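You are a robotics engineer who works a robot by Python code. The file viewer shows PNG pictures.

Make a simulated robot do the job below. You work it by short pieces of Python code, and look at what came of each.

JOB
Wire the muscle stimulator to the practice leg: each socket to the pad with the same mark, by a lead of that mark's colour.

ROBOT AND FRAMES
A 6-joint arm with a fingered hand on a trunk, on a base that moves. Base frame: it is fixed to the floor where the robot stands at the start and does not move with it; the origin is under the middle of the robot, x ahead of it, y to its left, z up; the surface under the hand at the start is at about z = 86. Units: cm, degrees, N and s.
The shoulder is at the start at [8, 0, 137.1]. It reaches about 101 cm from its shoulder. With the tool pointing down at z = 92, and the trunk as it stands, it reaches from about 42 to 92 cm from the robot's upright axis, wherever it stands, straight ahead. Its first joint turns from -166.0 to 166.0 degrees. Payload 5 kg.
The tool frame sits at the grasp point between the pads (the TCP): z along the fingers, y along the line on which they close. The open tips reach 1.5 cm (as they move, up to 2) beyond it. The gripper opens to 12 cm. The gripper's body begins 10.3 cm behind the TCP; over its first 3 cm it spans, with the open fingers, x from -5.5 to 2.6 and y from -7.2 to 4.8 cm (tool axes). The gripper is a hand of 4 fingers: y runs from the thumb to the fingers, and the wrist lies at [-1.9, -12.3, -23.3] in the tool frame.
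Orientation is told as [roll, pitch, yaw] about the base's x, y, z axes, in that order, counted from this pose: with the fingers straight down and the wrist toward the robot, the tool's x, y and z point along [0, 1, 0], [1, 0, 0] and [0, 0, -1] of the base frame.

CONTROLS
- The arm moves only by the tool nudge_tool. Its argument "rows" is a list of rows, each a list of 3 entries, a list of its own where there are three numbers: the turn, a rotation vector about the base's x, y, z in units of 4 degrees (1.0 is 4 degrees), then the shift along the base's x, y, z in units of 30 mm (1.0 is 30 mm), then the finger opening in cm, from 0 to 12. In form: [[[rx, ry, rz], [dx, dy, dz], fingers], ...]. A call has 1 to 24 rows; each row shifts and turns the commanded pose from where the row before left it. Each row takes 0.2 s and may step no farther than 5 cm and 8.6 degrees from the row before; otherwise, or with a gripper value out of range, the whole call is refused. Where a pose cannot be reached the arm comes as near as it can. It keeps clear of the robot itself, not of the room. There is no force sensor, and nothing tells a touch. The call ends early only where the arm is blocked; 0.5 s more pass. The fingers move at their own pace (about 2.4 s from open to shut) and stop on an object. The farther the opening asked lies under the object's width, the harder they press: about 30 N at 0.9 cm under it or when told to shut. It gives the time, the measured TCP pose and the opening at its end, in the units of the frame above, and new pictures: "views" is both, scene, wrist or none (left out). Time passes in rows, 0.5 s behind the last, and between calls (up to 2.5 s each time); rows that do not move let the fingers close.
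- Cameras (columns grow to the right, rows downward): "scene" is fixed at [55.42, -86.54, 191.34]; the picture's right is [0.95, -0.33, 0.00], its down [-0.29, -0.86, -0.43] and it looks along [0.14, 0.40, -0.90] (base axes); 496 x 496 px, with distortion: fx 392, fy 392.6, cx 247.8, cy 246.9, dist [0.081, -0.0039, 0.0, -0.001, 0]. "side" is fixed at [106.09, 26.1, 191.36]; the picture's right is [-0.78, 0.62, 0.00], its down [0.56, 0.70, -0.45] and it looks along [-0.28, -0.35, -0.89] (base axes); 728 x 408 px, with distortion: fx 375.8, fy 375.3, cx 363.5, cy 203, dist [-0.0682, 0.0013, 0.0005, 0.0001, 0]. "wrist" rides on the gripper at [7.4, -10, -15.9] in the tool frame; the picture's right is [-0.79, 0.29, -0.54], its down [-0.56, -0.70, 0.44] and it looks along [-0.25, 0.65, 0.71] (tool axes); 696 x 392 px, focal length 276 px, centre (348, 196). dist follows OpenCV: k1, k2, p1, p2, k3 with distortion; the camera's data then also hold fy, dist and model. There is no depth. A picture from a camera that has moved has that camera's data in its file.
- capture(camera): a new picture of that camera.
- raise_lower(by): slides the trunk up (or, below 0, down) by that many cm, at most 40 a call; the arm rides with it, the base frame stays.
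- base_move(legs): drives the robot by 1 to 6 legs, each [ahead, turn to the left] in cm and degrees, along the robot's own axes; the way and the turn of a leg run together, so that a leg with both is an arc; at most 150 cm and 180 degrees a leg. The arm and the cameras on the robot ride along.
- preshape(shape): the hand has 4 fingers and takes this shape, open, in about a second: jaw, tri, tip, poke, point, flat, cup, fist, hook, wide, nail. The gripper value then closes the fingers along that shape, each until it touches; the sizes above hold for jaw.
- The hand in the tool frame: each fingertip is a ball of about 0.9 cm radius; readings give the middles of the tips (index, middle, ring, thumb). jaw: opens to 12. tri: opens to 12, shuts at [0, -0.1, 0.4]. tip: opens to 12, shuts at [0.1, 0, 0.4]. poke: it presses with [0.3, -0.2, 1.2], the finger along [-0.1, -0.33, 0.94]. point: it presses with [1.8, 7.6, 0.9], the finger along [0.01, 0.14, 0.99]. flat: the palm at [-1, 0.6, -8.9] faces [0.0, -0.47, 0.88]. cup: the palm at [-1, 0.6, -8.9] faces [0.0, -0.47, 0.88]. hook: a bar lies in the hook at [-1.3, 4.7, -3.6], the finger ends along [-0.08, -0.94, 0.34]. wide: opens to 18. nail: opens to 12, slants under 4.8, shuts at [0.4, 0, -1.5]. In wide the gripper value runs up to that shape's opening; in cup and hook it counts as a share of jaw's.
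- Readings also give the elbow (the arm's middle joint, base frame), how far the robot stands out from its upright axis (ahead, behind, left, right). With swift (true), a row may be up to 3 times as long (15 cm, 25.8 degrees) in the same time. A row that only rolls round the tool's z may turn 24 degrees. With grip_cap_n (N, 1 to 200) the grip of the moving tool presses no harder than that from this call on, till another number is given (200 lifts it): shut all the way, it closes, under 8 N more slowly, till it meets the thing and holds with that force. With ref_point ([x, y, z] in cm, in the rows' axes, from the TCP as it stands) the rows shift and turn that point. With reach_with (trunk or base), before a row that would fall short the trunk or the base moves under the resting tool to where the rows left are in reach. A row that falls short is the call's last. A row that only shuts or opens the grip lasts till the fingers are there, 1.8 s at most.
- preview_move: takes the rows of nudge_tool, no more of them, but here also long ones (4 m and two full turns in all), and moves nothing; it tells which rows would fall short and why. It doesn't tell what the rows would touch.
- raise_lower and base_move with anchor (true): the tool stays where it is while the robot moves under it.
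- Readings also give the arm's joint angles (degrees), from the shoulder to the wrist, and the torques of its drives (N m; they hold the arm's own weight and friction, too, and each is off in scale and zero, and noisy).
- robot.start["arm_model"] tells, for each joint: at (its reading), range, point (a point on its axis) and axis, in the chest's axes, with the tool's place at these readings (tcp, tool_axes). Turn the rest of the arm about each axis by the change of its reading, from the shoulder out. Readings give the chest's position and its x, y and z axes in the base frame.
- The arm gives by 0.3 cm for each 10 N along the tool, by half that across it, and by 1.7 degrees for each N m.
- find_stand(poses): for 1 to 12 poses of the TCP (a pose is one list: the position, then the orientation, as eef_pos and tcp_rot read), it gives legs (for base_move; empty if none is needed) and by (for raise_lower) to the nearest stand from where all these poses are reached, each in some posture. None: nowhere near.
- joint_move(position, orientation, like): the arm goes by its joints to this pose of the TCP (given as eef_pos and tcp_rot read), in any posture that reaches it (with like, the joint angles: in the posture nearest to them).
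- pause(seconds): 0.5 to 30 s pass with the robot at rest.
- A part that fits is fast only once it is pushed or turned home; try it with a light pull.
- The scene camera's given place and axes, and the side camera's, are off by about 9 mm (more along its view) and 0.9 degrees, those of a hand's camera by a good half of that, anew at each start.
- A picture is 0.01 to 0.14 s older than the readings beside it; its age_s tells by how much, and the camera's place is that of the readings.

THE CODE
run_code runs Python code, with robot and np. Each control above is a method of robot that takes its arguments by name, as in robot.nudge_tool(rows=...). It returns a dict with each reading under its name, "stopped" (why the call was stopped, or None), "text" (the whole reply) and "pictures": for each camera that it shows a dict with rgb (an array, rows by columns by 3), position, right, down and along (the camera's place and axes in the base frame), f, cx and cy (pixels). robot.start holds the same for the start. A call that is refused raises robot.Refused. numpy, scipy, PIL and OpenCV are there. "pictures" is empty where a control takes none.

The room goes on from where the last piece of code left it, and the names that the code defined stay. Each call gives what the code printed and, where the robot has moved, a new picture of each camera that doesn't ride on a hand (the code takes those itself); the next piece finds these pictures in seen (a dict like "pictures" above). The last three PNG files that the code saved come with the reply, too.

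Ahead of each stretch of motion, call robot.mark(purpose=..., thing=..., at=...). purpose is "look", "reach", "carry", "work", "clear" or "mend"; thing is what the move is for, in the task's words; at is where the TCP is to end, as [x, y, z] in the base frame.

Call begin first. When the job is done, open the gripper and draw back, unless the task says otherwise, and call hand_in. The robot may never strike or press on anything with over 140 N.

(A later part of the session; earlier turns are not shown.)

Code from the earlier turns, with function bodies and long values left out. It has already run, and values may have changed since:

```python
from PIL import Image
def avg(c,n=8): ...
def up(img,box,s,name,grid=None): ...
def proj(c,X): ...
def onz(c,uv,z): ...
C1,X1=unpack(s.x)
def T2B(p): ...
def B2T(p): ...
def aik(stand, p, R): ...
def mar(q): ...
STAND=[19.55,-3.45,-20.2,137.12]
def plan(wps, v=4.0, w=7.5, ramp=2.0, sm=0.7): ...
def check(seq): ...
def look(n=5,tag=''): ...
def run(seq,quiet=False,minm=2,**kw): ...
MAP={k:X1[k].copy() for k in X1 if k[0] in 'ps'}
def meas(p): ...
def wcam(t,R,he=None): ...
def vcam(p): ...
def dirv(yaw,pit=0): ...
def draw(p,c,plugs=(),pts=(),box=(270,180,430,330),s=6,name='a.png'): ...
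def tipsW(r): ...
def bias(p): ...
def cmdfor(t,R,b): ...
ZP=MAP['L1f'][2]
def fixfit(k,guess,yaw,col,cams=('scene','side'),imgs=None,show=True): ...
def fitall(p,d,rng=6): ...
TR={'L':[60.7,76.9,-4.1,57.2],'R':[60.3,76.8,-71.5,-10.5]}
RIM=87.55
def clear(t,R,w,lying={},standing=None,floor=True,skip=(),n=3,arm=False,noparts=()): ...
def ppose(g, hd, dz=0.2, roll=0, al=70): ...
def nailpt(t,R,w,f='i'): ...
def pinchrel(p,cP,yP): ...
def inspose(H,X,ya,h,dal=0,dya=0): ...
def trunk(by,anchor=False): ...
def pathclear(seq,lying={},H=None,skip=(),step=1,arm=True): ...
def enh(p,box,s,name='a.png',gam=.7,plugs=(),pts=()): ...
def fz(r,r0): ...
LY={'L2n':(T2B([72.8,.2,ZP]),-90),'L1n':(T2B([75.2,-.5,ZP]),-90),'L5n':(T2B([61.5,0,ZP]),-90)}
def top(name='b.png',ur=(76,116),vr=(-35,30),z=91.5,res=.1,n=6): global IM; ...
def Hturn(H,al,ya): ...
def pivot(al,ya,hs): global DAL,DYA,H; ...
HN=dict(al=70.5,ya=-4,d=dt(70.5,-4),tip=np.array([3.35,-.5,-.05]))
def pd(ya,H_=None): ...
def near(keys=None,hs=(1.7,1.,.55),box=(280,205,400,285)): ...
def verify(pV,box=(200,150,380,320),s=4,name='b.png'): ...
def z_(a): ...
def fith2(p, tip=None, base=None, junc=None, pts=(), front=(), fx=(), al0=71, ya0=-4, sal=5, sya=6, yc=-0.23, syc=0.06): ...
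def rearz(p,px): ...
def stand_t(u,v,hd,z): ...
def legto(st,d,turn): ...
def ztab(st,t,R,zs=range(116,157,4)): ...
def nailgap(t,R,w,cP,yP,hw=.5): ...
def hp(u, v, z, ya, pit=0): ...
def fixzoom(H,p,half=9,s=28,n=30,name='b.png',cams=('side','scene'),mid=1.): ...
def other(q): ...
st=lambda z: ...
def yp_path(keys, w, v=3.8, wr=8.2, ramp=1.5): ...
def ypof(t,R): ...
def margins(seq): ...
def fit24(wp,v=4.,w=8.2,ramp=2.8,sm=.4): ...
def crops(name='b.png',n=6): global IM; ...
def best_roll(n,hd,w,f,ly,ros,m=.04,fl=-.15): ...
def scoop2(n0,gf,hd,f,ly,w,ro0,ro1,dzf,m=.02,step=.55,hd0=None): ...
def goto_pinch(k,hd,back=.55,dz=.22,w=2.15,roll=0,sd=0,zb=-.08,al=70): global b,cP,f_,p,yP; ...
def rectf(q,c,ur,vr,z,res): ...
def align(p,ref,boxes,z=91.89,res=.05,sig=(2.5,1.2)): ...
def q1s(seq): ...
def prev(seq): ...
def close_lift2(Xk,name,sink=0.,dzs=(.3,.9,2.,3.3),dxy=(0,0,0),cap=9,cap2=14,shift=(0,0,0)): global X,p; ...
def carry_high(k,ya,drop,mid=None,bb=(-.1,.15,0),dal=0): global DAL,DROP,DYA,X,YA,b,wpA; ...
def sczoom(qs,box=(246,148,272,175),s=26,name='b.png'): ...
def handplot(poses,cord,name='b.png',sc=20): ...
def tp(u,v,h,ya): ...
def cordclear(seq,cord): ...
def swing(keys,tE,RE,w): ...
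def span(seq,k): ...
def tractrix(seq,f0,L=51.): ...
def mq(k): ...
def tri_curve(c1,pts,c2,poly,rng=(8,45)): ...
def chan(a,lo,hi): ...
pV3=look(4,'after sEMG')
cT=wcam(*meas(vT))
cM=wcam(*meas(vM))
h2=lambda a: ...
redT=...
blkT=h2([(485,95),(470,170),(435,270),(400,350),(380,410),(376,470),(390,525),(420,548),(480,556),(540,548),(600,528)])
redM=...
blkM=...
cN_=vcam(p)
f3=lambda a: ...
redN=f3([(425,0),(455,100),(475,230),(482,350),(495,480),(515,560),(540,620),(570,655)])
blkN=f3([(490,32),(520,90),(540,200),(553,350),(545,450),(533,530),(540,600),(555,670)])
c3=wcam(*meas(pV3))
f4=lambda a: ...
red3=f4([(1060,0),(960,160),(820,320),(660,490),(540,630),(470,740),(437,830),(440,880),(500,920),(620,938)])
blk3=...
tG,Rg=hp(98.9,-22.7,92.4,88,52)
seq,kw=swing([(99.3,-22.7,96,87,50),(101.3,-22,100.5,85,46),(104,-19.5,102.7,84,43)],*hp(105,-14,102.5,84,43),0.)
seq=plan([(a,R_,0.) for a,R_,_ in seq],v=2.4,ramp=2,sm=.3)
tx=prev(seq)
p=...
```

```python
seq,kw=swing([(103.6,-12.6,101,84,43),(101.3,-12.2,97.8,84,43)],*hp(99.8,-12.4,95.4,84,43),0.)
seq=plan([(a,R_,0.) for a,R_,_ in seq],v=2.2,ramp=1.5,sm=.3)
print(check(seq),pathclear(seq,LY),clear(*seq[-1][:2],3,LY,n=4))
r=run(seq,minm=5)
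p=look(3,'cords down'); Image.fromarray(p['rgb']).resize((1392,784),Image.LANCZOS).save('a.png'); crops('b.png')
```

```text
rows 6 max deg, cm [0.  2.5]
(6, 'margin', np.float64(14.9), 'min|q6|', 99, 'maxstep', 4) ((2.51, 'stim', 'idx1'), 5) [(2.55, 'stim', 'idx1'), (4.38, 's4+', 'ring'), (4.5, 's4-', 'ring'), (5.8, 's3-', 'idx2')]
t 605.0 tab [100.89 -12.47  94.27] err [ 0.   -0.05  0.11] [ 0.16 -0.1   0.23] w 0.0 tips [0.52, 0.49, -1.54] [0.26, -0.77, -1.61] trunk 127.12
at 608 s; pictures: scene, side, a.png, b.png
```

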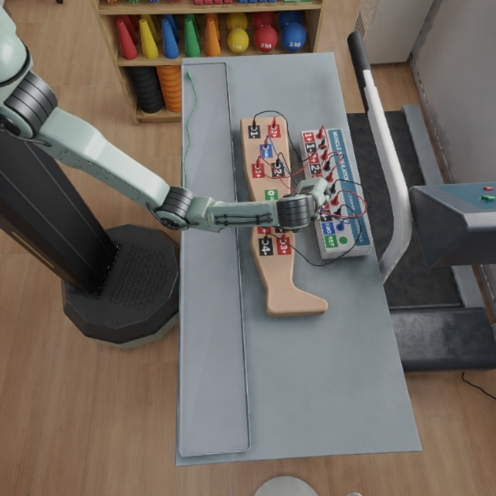

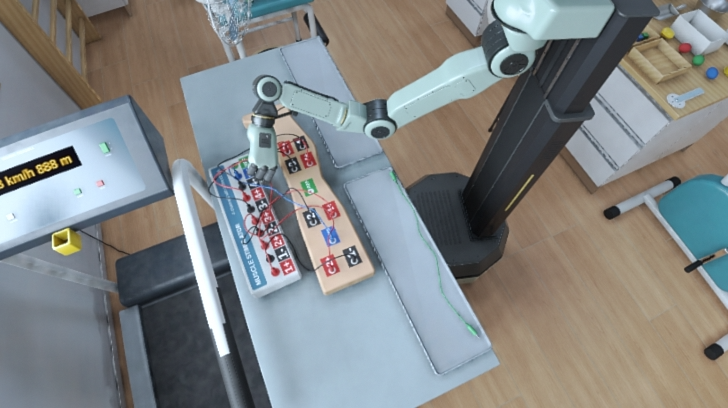

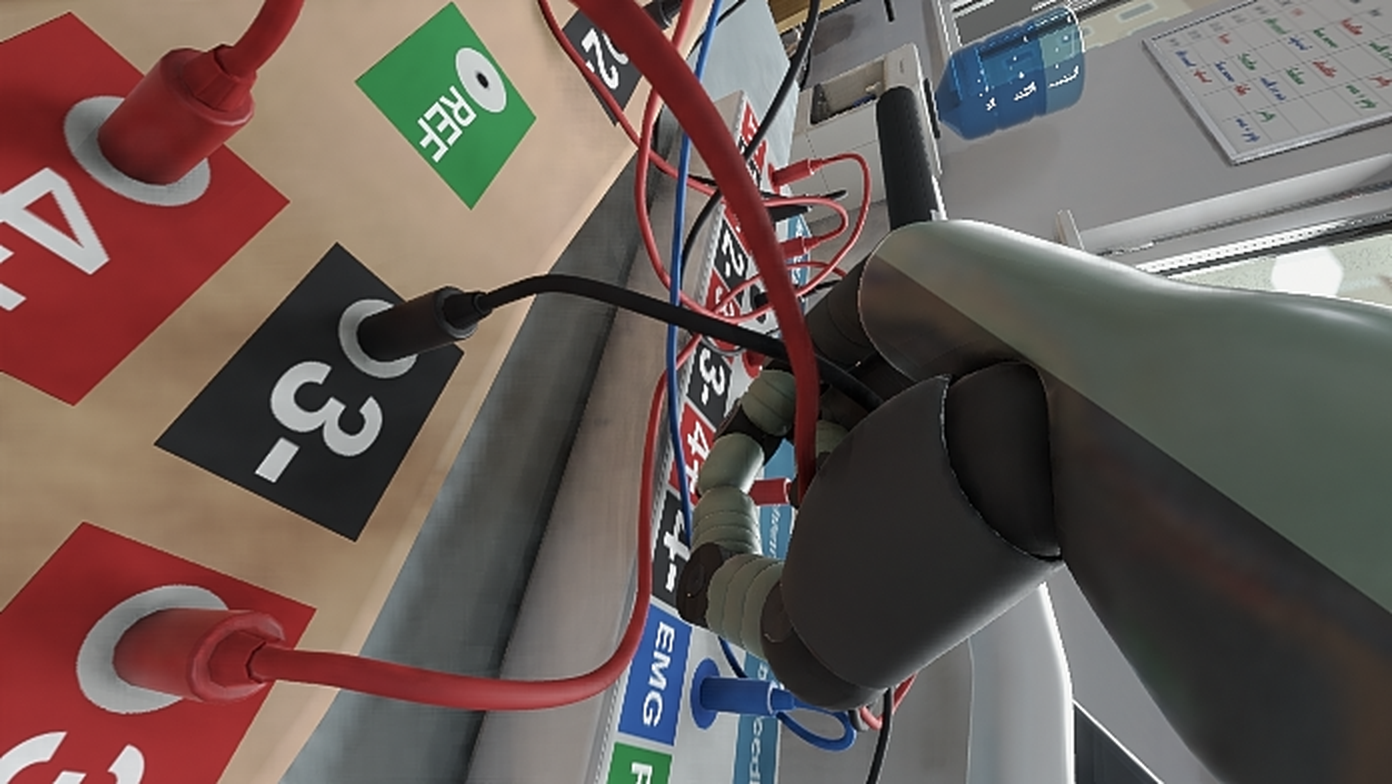

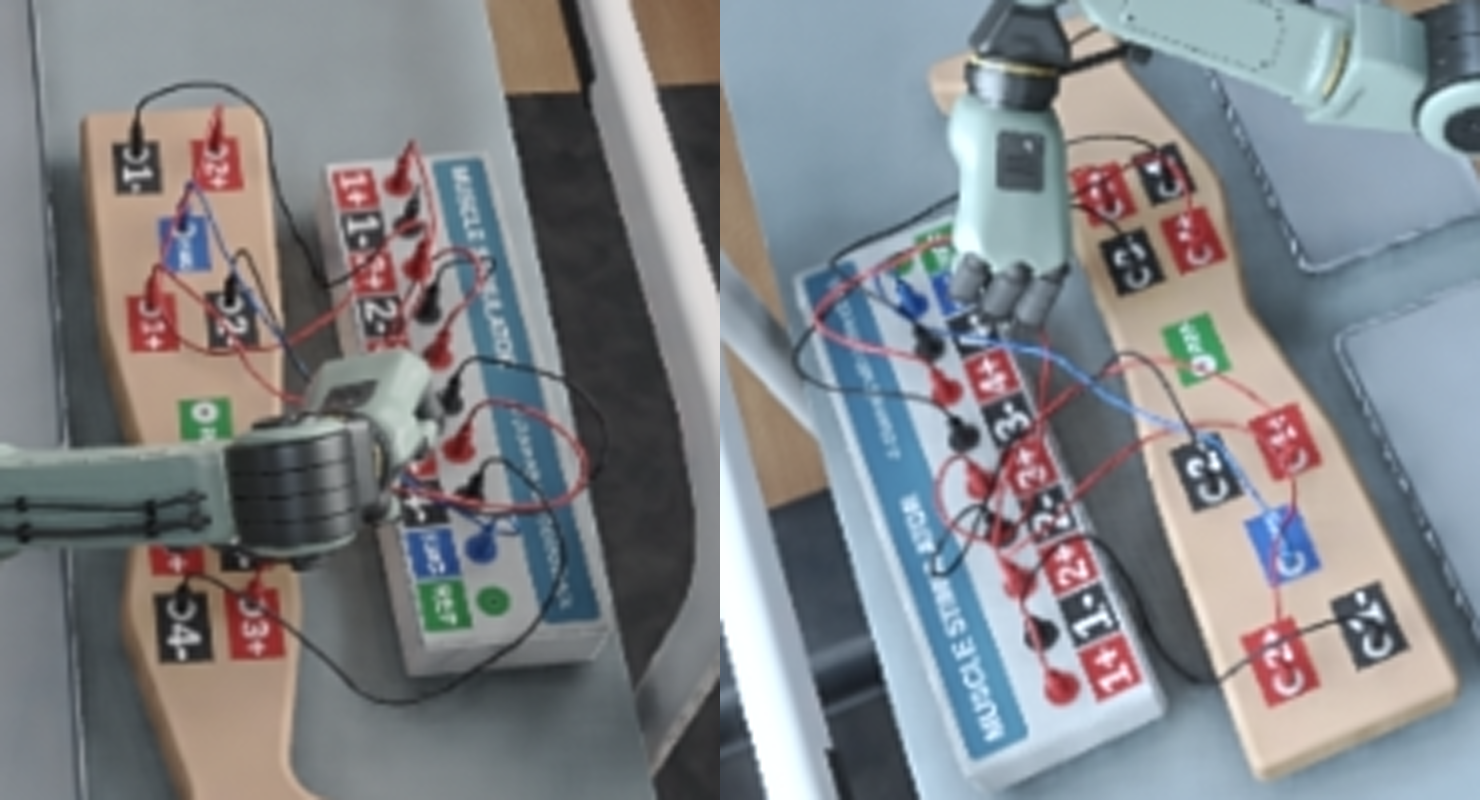

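```python
IM=dict(scene=avg('scene',30),side=avg('side',30))
Image.fromarray(np.hstack([up(IM['scene']['rgb'],(310,172,378,240),11,None,5),up(IM['side']['rgb'],(202,148,270,216),11,None,5)])).save('b.png')
enh(p,(330,290,480,392),8,gam=.7)
for k in('sEMG','s4-'):
    for h in(0,2.74,3.5,6): print(k,h,proj(C1['scene'],MAP[k]+[0,0,h]).round(1),proj(C1['side'],MAP[k]+[0,0,h]).round(1))
```

```text
sEMG 0 [[339.8 226.8]] [[238.  176.1]]
sEMG 2.74 [[341.9 222.1]] [[235.3 171.5]]
sEMG 3.5 [[342.5 220.8]] [[234.6 170.1]]
sEMG 6 [[344.6 216.3]] [[232.  165.7]]
s4- 0 [[336.9 214.3]] [[242.1 186.8]]
s4- 2.74 [[338.9 209.4]] [[239.5 182.3]]
s4- 3.5 [[339.5 208. ]] [[238.7 181. ]]
s4- 6 [[341.4 203.3]] [[236.2 176.7]]
at 619 s; pictures: b.png, a.png
```

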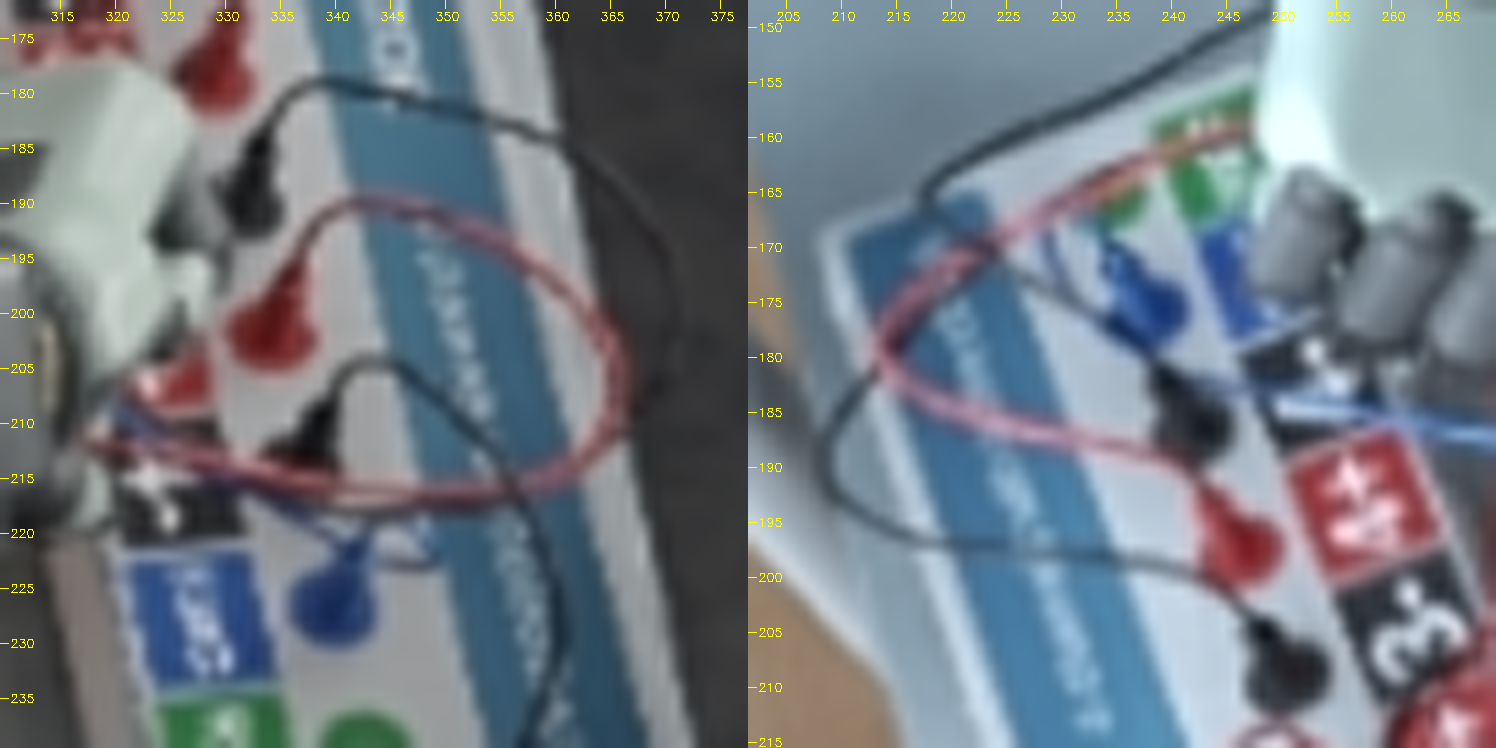

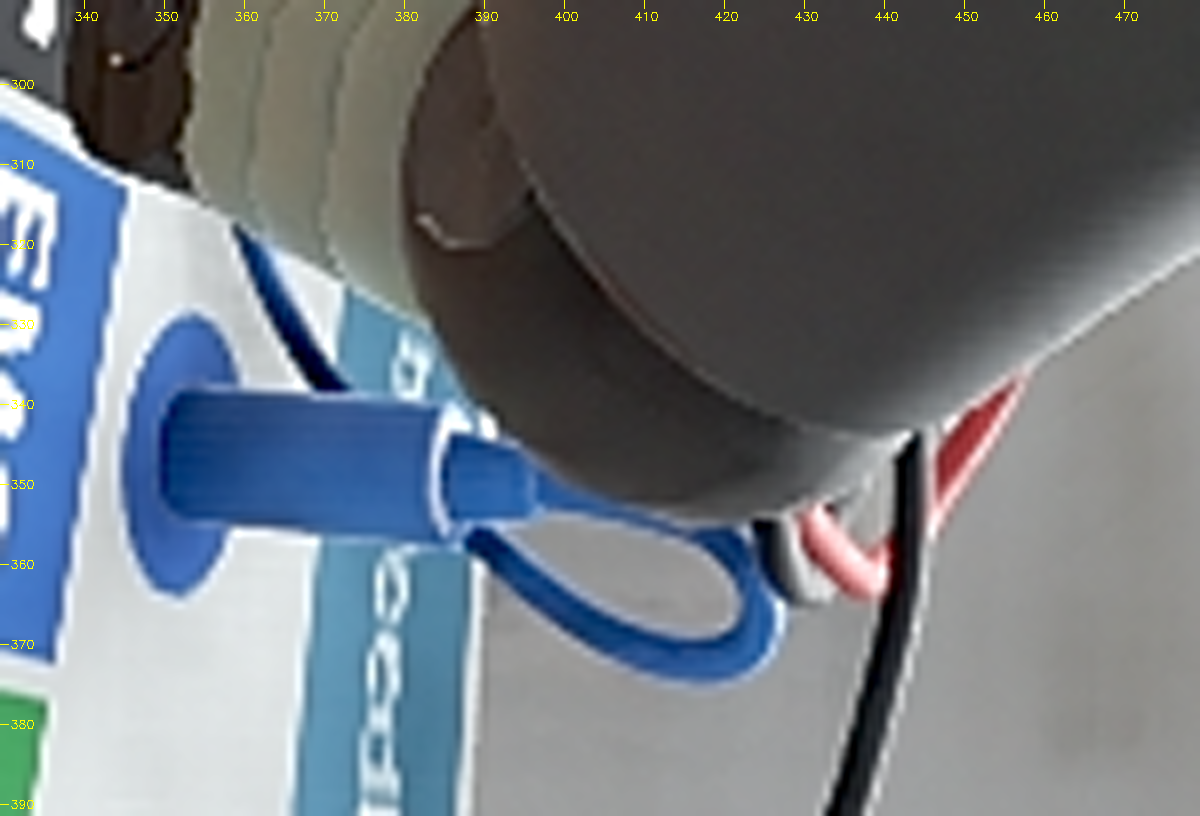

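```python
seq=plan([(*hp(101.3,-8,95.0,84,43),0.)],v=1.6,ramp=1.2); print(check(seq),pathclear(seq,LY),clear(*seq[-1][:2],3,LY,n=4))
r=run(seq,minm=5)
p=look(2,'cords down2'); Image.fromarray(p['rgb']).resize((1392,784),Image.LANCZOS).save('a.png')
IM=dict(scene=avg('scene',3),side=avg('side',3))
Image.fromarray(np.hstack([up(IM['scene']['rgb'],(310,172,378,240),11,None,5),up(IM['side']['rgb'],(202,148,270,216),11,None,5)])).save('b.png')
```

```text
(5, 'margin', np.float64(15.4), 'min|q6|', 97, 'maxstep', 1) ((2.06, 'stim', 'idx1'), 4) [(2.13, 'stim', 'idx1'), (3.05, 's3-', 'ring'), (3.1, 's4+', 'ring'), (4.22, 's3+', 'idx2')]
t 622.2 tab [102.25  -8.07  93.71] err [-0.13 -0.05 -0.05] [ 0.16 -0.1   0.13] w 0.0 tips [0.52, 0.49, -1.54] [0.26, -0.77, -1.61] trunk 127.12
at 624 s; pictures: scene, side, a.png, b.png
```

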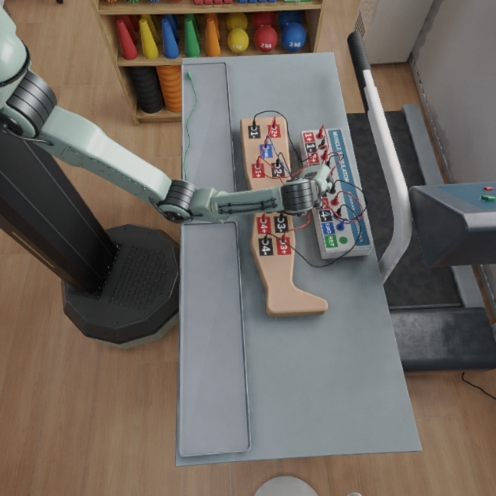

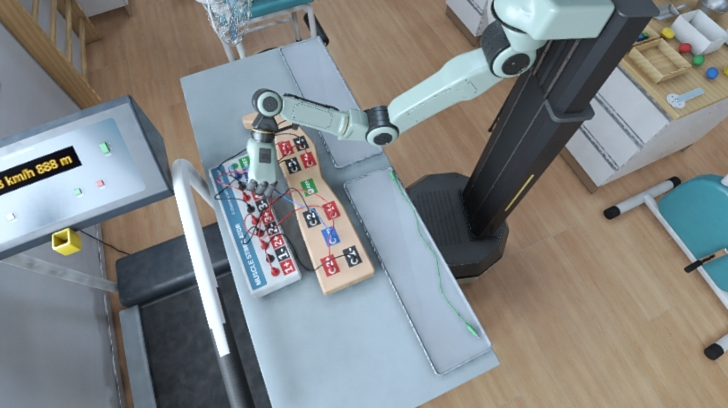

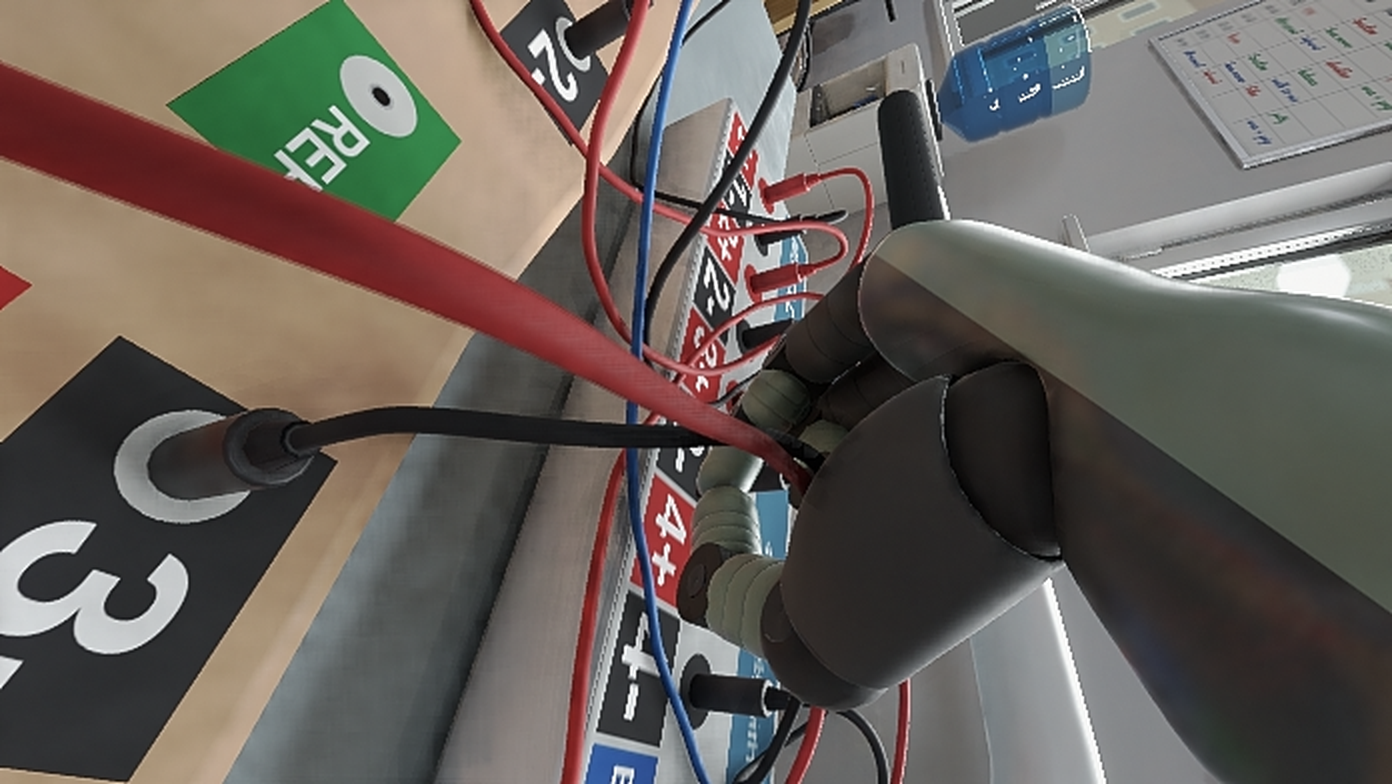

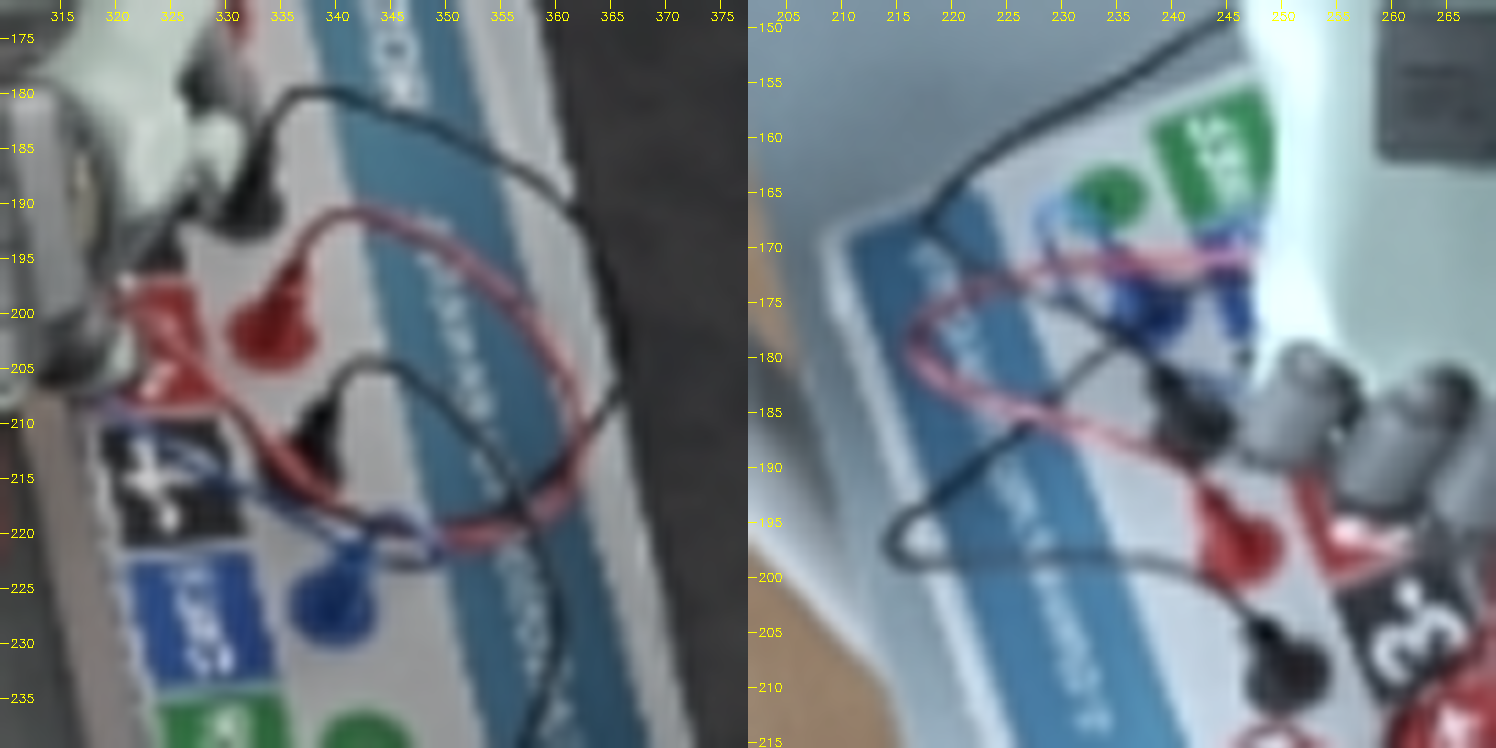

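```python
K=[((101.2,-8.3,94.7,84,43),3.0),((100.8,-9.5,94.7,84,43),4.5),((100.3,-12,94.9,84,43),5.),((100,-14.8,95.8,84,43),5.),((100,-16.2,98.5,84,43),5.),((99.5,-16.4,102,84,43),4.5),((99.3,-16.4,104,84,43),4.)]
seq=[(*hp(*K[0][0]),3.0)]+[(*hp(*k),w_) for k,w_ in K]; print(check(seq),pathclear(seq,LY))
robot.mark(purpose='clear',thing='cords of leads 3- and 4+',at=[float(x) for x in seq[-1][0]])
r=run(seq,minm=5)
p=look(2,'cords left'); Image.fromarray(p['rgb']).resize((1392,784),Image.LANCZOS).save('a.png'); crops('b.png',n=2)
```

```text
(8, 'margin', np.float64(7.7), 'min|q6|', 97, 'maxstep', 3) ((1.83, 'stim', 'idx1'), 0)
t 626.4 tab [100.31 -16.47 102.77] err [-0.07 -0.05  0.01] [-0.03 -0.07  0.23] w 4.12 tips [0.34, 3.09, -1.5] [0.3, -3.11, -1.68] trunk 127.12
at 627 s; pictures: scene, side, a.png, b.png
```

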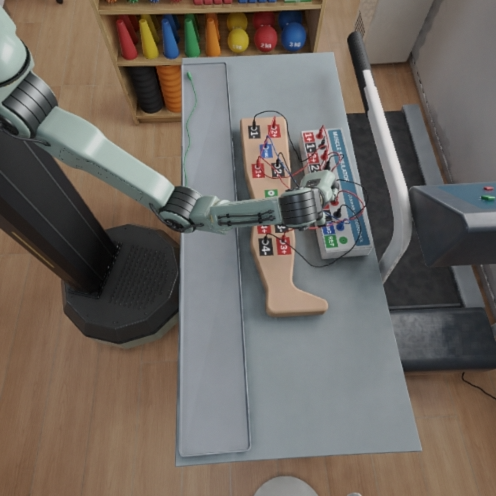

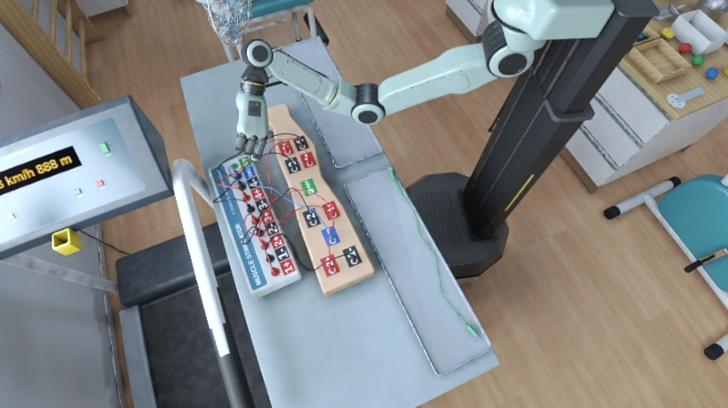

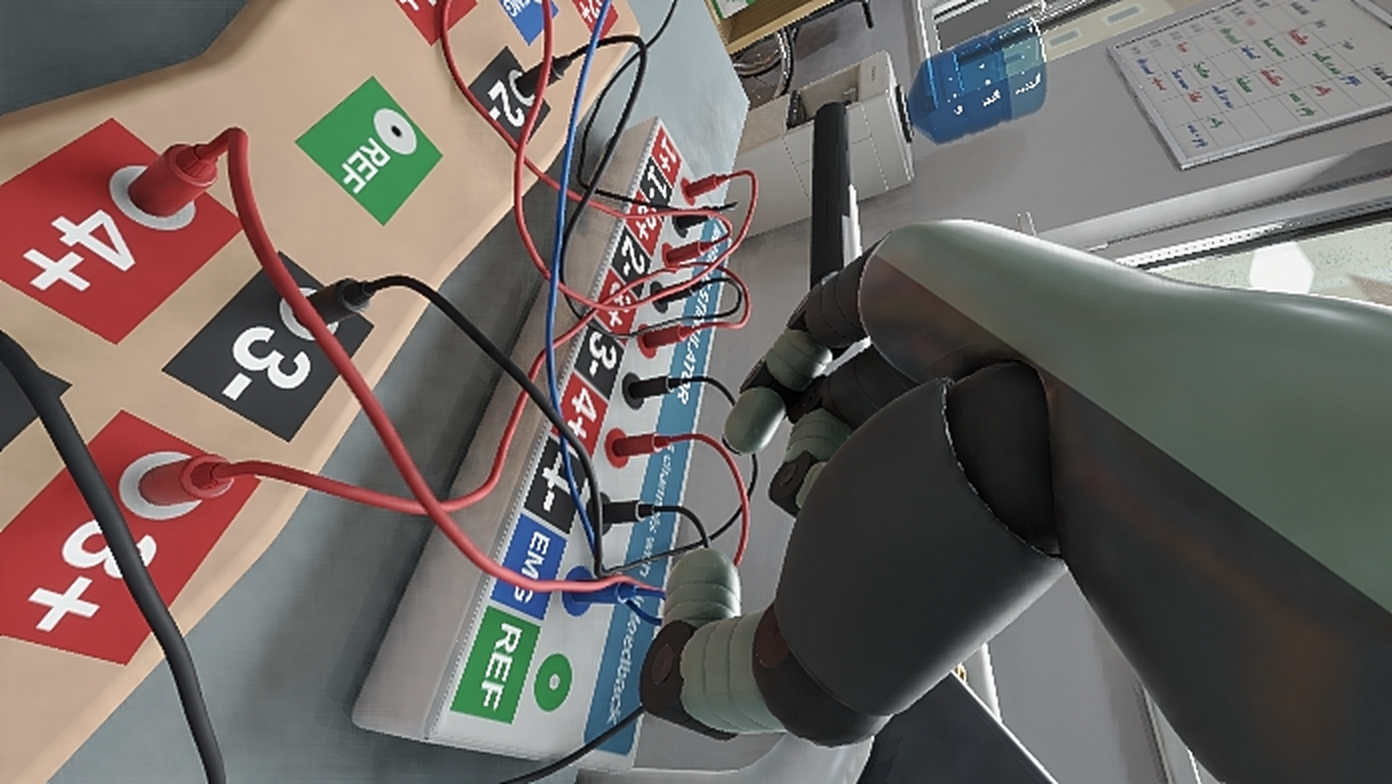

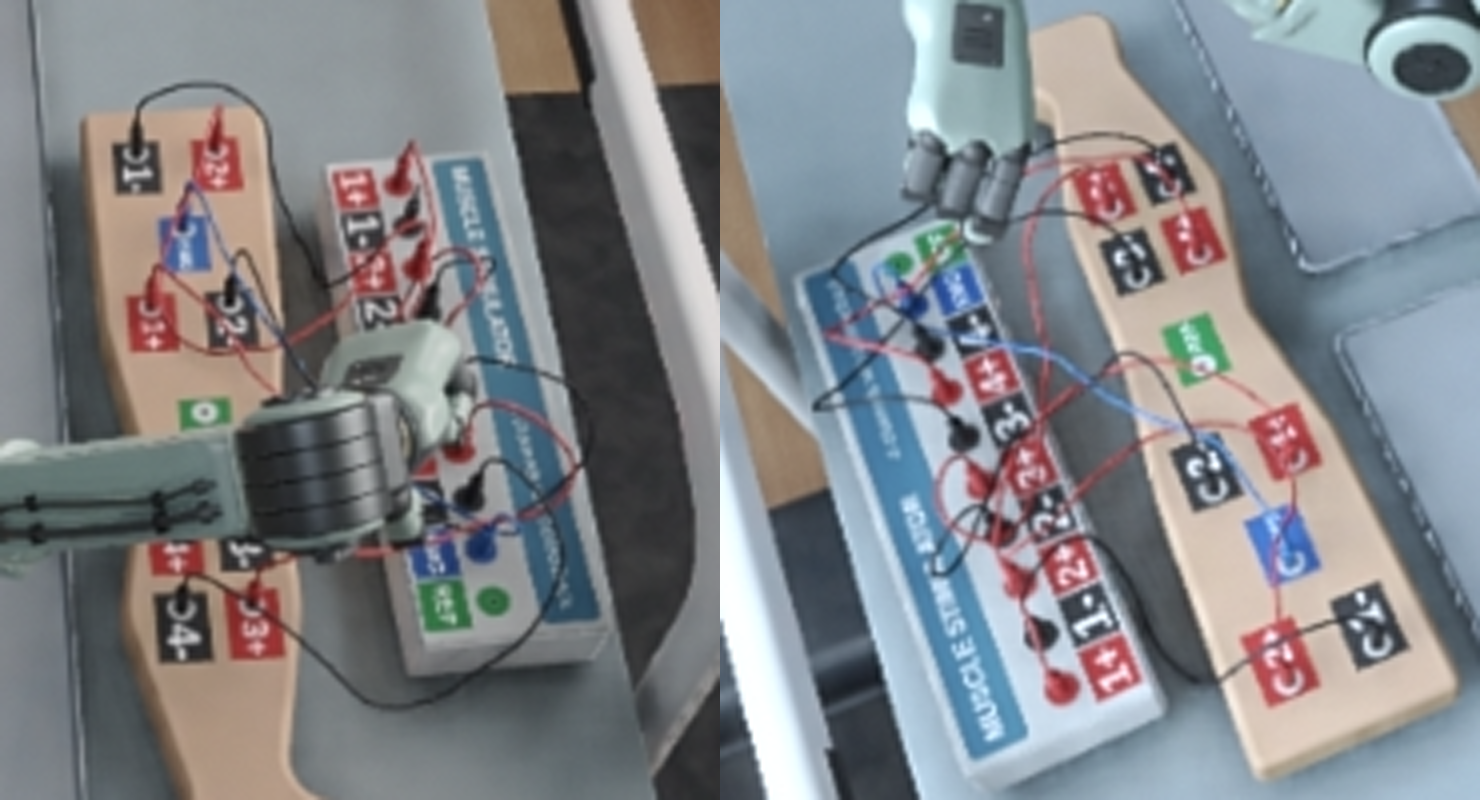

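```python
top('b.png',ur=(58,96),vr=(-12,62),z=87.3,res=.1,n=4)
cL,yL=fixfit('L5f',T2B([63.1,51.35,ZP]),106,'green',imgs=IM); cLn,yLn=fixfit('L5n',T2B([61.5,0,ZP]),-90,'green',imgs=IM)
print(TR)
st0=STAND[3]
for tr in (122,127,132,137,142):
    STAND[3]=tr; o=[]
    for nm_,(t,R_) in (('scoop',ppose(cL,100,.8,-12,65)),('pinch',ppose(cL+T2B([3.5,0,0]),100,.25,0,65)),('lift',hp(69,54,110,15,60)),('m1',hp(74,30,110,35,50)),('m2',hp(78,8,109,60,40)),('m3',hp(88,-5,108,85,20)),('m4',hp(99,-14,105,103,8)),('sock',inspose(Hturn(HN|dict(c=np.array([.8,-.3,-.9]),back=.55),63,-3),MAP['sREF'],108,-1.9))):
        q=aik(STAND,t,R_); c_=[c for c in clear(t,R_,2.15,{},arm=True,n=12) if c[2]=='arm']; o.append((nm_,None if q is None else (int(q[1]),int(q[4]),int(mar(q)),c_[0][0] if c_ else '')))
    print(tr,o)
STAND[3]=st0
for u in (64,65,66,66.5,67,68):
    print(u,[clear(*ppose(T2B([u,50.8,ZP]),hd_,.27,0,65),2.15,{},n=1,floor=False) for hd_ in(100,106,115)])
```

```text
L5f scene [63.18 51.55] 104.9 0.37
L5f side [63.24 51.34] 103.7 0.63
L5n scene [62.27 -1.28] -76.0 0.01
L5n side [61.65 -0.15] -92.3 0.56
{'L': [60.7, 76.85, -3.6, 58.0], 'R': (60.15, 76.62, -71.5, -10.2)}
122 [('scoop', (25, -103, 11, 24.29)), ('pinch', (22, -91, 23, 23.47)), ('lift', (60, -119, -4, 15.13)), ('m1', (47, -130, -15, 4.25)), ('m2', (41, -135, -20, -0.44)), ('m3', (36, -107, 7, -2.45)), ('m4', (45, -97, 17, 1.52)), ('sock', (58, -93, 17, 10.15))]
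127 [('scoop', (21, -95, 19, 23.38)), ('pinch', (18, -83, 31, 22.67)), ('lift', (55, -117, -2, 16.81)), ('m1', (39, -125, -10, 6.41)), ('m2', (32, -127, -12, 0.76)), ('m3', (29, -103, 11, 1.16)), ('m4', (41, -96, 18, 4.5)), ('sock', (60, -89, 8, ''))]
132 [('scoop', (18, -88, 26, 23.31)), ('pinch', (15, -76, 38, 22.71)), ('lift', (50, -113, 1, 18.87)), ('m1', (32, -119, -4, 9.31)), ('m2', (22, -118, -3, 5.18)), ('m3', (23, -98, 16, 5.56)), ('m4', (37, -94, 20, 8.01)), ('sock', None)]
137 [('scoop', (15, -80, 34, 24.16)), ('pinch', (13, -68, 46, 23.66)), ('lift', (45, -109, 5, 21.31)), ('m1', (25, -113, 1, 12.82)), ('m2', (14, -108, 5, 10.97)), ('m3', (18, -93, 21, 10.28)), ('m4', (35, -91, 23, 11.92)), ('sock', None)]
142 [('scoop', (14, -72, 42, 25.88)), ('pinch', (12, -60, 54, 25.49)), ('lift', (41, -105, 9, 40.35)), ('m1', (19, -106, 8, 16.76)), ('m2', (7, -98, 7, 17.09)), ('m3', (13, -88, 26, 15.1)), ('m4', (33, -89, 25, 16.17)), ('sock', None)]
64 [[(-0.73, 'rimL', 'th1')], [(-0.71, 'rimL', 'th1')], [(-0.66, 'rimL', 'th1')]]
65 [[(-0.56, 'rimL', 'th1')], [(-0.51, 'rimL', 'th1')], [(-0.47, 'rimL', 'th1')]]
66 [[(-0.12, 'rimL', 'th1')], [(0.01, 'rimL', 'th1')], [(0.29, 'rimL', 'th1')]]
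66.5 [[(0.31, 'rimL', 'th1')], [(0.46, 'rimL', 'th1')], [(0.76, 'rimL', 'th1')]]
67 [[(0.78, 'rimL', 'th1')], [(0.93, 'rimL', 'th1')], [(1.24, 'rimL', 'th1')]]
68 [[(1.76, 'rimL', 'th1')], [(1.91, 'rimL', 'th1')], [(2.22, 'rimL', 'th1')]]
at 627 s; pictures: b.png
```

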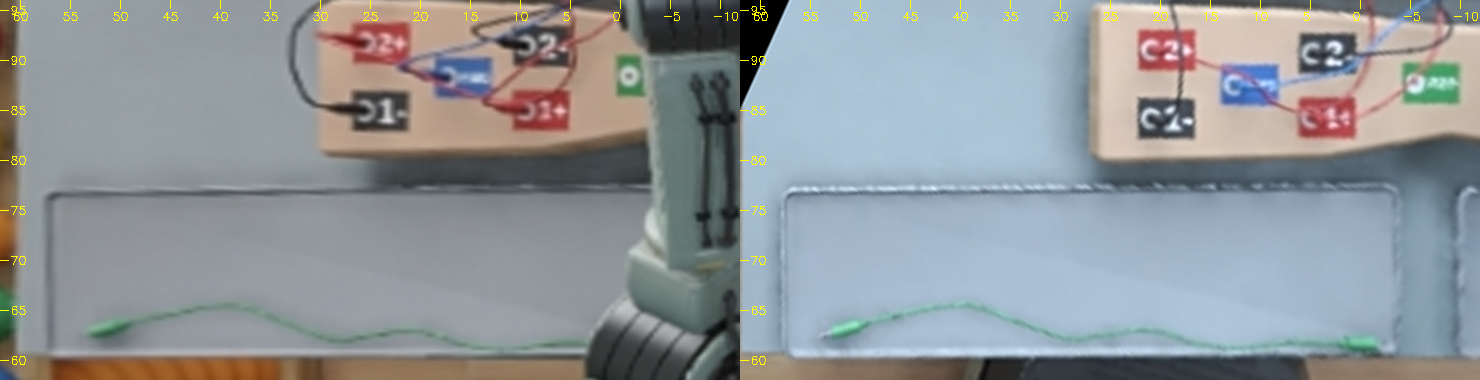

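```python
LY['L5f']=(cL,yL)
tG,Rg=ppose(cL-.55*dirv(yL)+T2B([.3,0,0]),104,.8,-12,65); tH=tG+[0,0,3.2]
robot.mark(purpose='reach',thing='green lead, far plug',at=[float(x) for x in tG])
trunk(17)
seq,kw=swing([(93,-1,117,62,48),(80,22,109,32,66),(68,43,98,17,84)],tH,Rg,2.15)
print(check(seq),q1s(seq),pathclear(seq,LY),kw); tx=prev(seq); print(tx)
if 'every row' in tx and check(seq)[2]>=5:
    r=run(seq,minm=5,**kw)
    p=look(4,'over L5f'); f_=fitall(p,{'L5f':LY['L5f']})
    draw(p,vcam(p),[(c_,dirv(y)) for c_,y in f_.values()],[T2B([60.7,v,RIM]) for v in(52,54,56)]+[T2B([u,58,RIM]) for u in(62,64,66)],(220,170,420,340),6)
```

```text
t 629.3 trunk 143.79 tab [100.49 -16.59 119.68] err [ 0.1  -0.17 -0.08] w 4.09 None
rows 24 max deg, cm [5.4 4. ]
(24, 'margin', np.float64(7.5), 'min|q6|', 74, 'maxstep', 8) [51, 48, 45, 40, 37, 33, 30, 28, 25, 23, 21, 19, 17, 16, 15, 14, 14, 15, 15, 15, 15, 15, 15, 14] ((2.63, 'L5f', 'idx1'), 23) {}
every row is in reach
fingertips at the last pose, as now bent (base frame): [[77.6, 32.5, 90.5], [74.7, 29.5, 94.2], [74.4, 27.2, 94.3], [71.7, 32.5, 91.9]]
t 634.4 tab [63.29 51.12 89.81] err [-0.03 -0.05  0.09] [-0.17 -0.14  0.04] w 2.23 tips [0.55, 2.01, -1.48] [0.25, -2.09, -1.7] trunk 143.79
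L5f [63.15 51.44] 106.8 19 0.1
at 634 s; pictures: scene, side, a.png
```

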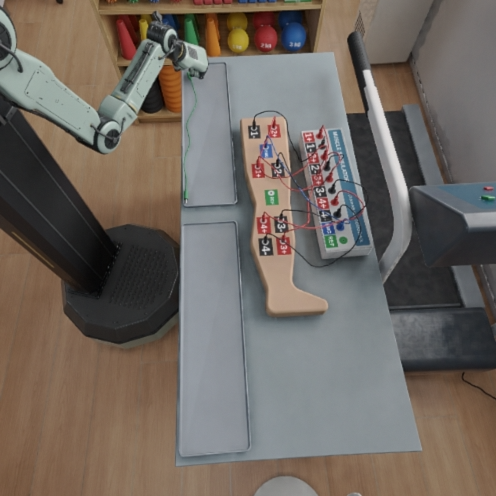

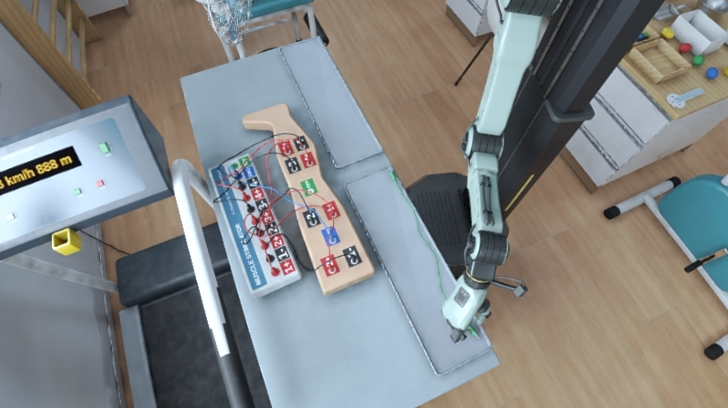

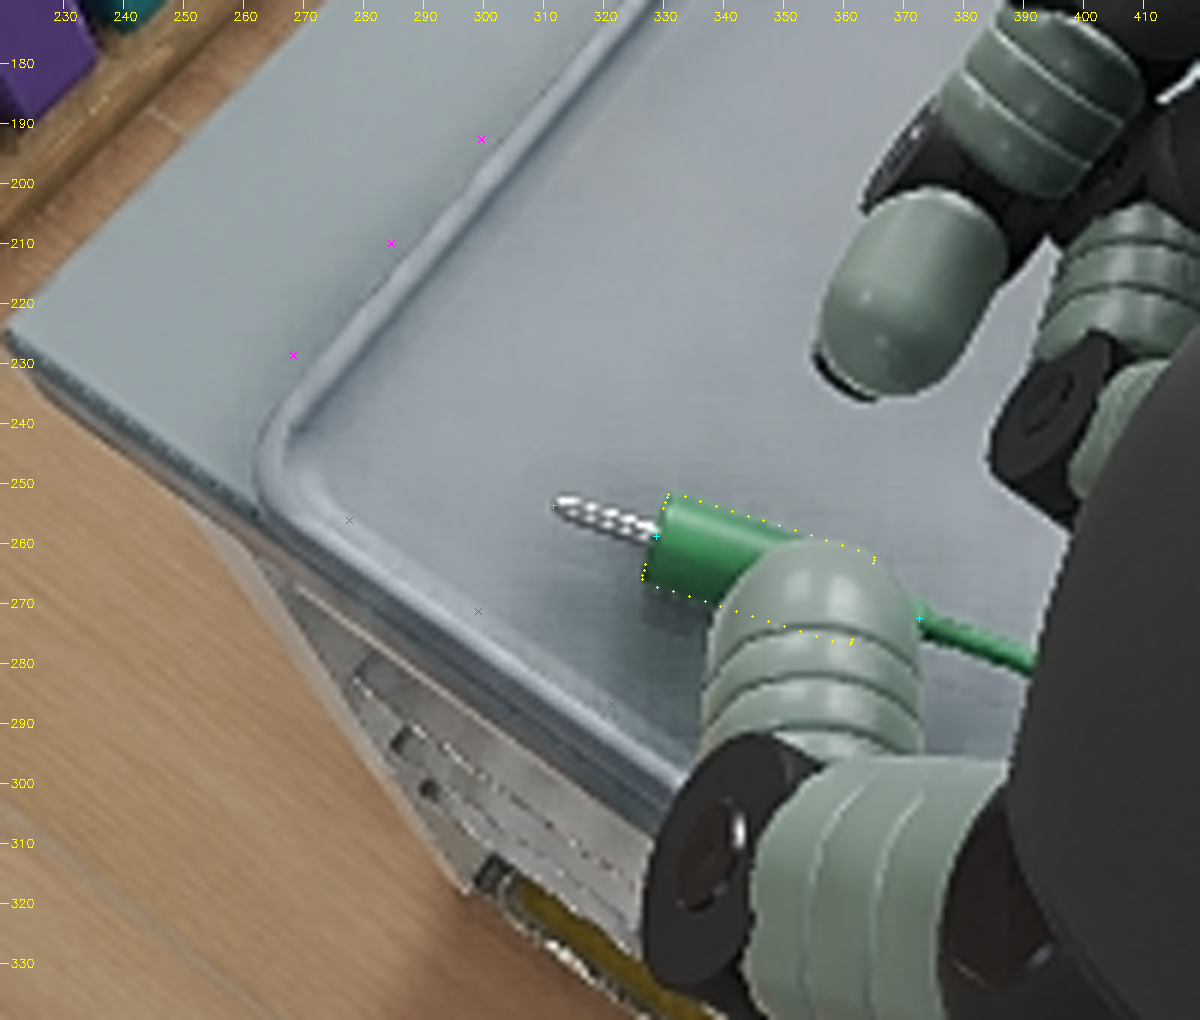

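```python
print([B2T(x) for x in onz(vcam(p),[(277,259.5),(300,275.5),(321,290.5)],RIM)])
TR['L'][0]=60.3
cP,yP=f_['L5f']; LY['L5f']=(cP,yP); b=bias(p); print(B2T(b[0])); b=(b[0]*[.9,.9,0]+[0,0,-.03],b[1])
ly={k:v for k,v in LY.items() if k!='L5f'}; g0=cP-.55*dirv(yP)
_pp=ppose
def ppose(g,hd,dz=.2,roll=0,al=None): return _pp(g,hd,dz,roll,ALP if al is None else al)
ALP=65
gf=g0+dirv(yP-90)*2.75; print(B2T(g0),B2T(gf))
for ro in(-8,-11,-14):
    W=scoop2(g0+dirv(yP+90)*1.0,gf,106,'t',ly,2.15,ro,0,.29,m=.05); print('   ',clear(*W[0],2.15,LY,n=4),nailgap(*W[0],2.15,cP,yP),np.round(ypof(*W[0]),1),np.round(ypof(*W[-1]),1))
```

```text
[array([60.48, 55.89, 87.55]), array([60.49, 53.77, 87.55]), array([60.48, 51.88, 87.55])]
[-0.09  0.    0.06]
[63.31 50.91 87.31] [65.94 51.71 87.31]
sweep 2.6 [(-8, 0.57, [0.09, 0.57]), (-6, 0.52, [0.07, 0.48]), (-5, 0.51, [0.1, 0.44]), (-3, 0.51, [0.13, 0.4]), (-2, 0.38, [0.03, 0.24])] [(0.32, 'rimL', 'th1'), (19.56, 'leg', 'palm'), (24.76, 'p1-', 'palm')]
    [(-0.19, 'table', 'idx1'), (0.05, 'rimL', 'th1'), (0.32, 'L5f', 'th1'), (20.39, 'leg', 'palm')] [np.float64(0.8), np.float64(0.38)] [63.6 50.9 87.9 20.  91.1] [65.9 51.7 87.6 20.  95.5]
sweep 2.6 [(-11, 0.58, [0.04, 0.64]), (-9, 0.51, [0.02, 0.53]), (-7, 0.45, [-0.01, 0.41]), (-4, 0.42, [0.02, 0.34]), (-2, 0.32, [-0.04, 0.19])] [(0.32, 'rimL', 'th1'), (19.56, 'leg', 'palm'), (24.76, 'p1-', 'palm')]
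    [(-0.29, 'table', 'idx1'), (0.21, 'rimL', 'th1'), (0.33, 'L5f', 'th1'), (20.3, 'leg', 'palm')] [np.float64(0.76), np.float64(0.37)] [63.6 50.9 87.9 20.1 91.3] [65.9 51.7 87.6 20.  95.5]
sweep 2.6 [(-14, 0.67, [0.07, 0.8]), (-11, 0.59, [0.04, 0.65]), (-8, 0.5, [0.01, 0.51]), (-6, 0.42, [-0.01, 0.36]), (-3, 0.33, [-0.04, 0.22])] [(0.32, 'rimL', 'th1'), (19.56, 'leg', 'palm'), (24.76, 'p1-', 'palm')]
    [(-0.3, 'table', 'idx1'), (0.39, 'L5f', 'th1'), (0.44, 'rimL', 'th1'), (20.21, 'leg', 'palm')] [np.float64(0.72), np.float64(0.36)] [63.6 50.9 88.  20.1 91.5] [65.9 51.7 87.6 20.  95.5]
at 634 s; pictures: none, as the robot has not moved
```

```python
TR['L'][0]=60.48
def bynail(g,hd,roll,w,f,dz,al=None):
    t,R=ppose(g,hd,dz,roll,al); n=nailpt(t,R,w,f); return t+np.r_[(g-n)[:2],0],R
gf=g0+dirv(yP-90)*2.95
W=scoop2(g0+dirv(yP+90)*1.02,gf,106,'t',ly,2.15,-11,0,.29,m=.05); print(clear(*W[0],2.15,LY,n=4),nailgap(*W[0],2.15,cP,yP))
seq=plan([(*cmdfor(W[0][0]+[0,0,1.2],W[0][1],b),2.15),(*cmdfor(W[0][0]+[0,0,.02],W[0][1],b),2.15,.35)],v=2,ramp=1,sm=.3)+[(*cmdfor(*x,b),2.15) for x in W[1:]]
print(check(seq)); r=run(seq); print(tipsW(r))
p=look(4,'at L5f'); f_=fitall(p,{'L5f':(gf+.55*dirv(104)+.6*dirv(196),104)},rng=9); pinchrel(p,*f_['L5f'])
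draw(p,vcam(p),[(c_,dirv(y)) for c_,y in f_.values()],[],(295,200,405,290),9)
```

```text
sweep 2.8 [(-11, 0.58, [0.08, 0.65]), (-9, 0.52, [0.06, 0.56]), (-7, 0.47, [0.04, 0.46]), (-6, 0.41, [0.02, 0.37]), (-4, 0.44, [0.09, 0.36]), (-2, 0.3, [-0.01, 0.18])] [(0.33, 'rimL', 'th1'), (19.5, 'leg', 'palm'), (24.69, 'p1-', 'palm')]
[(-0.27, 'table', 'idx1'), (0.11, 'rimL', 'th1'), (0.35, 'L5f', 'th1'), (19.74, 'leg', 'palm')] [np.float64(0.74), np.float64(0.38)]
(10, 'margin', np.float64(42.4), 'min|q6|', 56, 'maxstep', 3)
t 636.9 tab [66.09 52.05 85.96] err [-0.11 -0.05 -0.06] [-0.1  -0.15  0.14] w 2.21 tips [0.36, 1.99, -1.47] [0.32, -2.06, -1.6] trunk 143.75
[[68.08 52.32 87.44]
 [64.22 51.11 87.55]]
L5f [65.4  51.94] 99.8 13 0.24
pinch: along -0.30  side(+=index) 0.68  dz 0.29  hand hd 106.1 plug 99.8
at 637 s; pictures: scene, side, a.png
```

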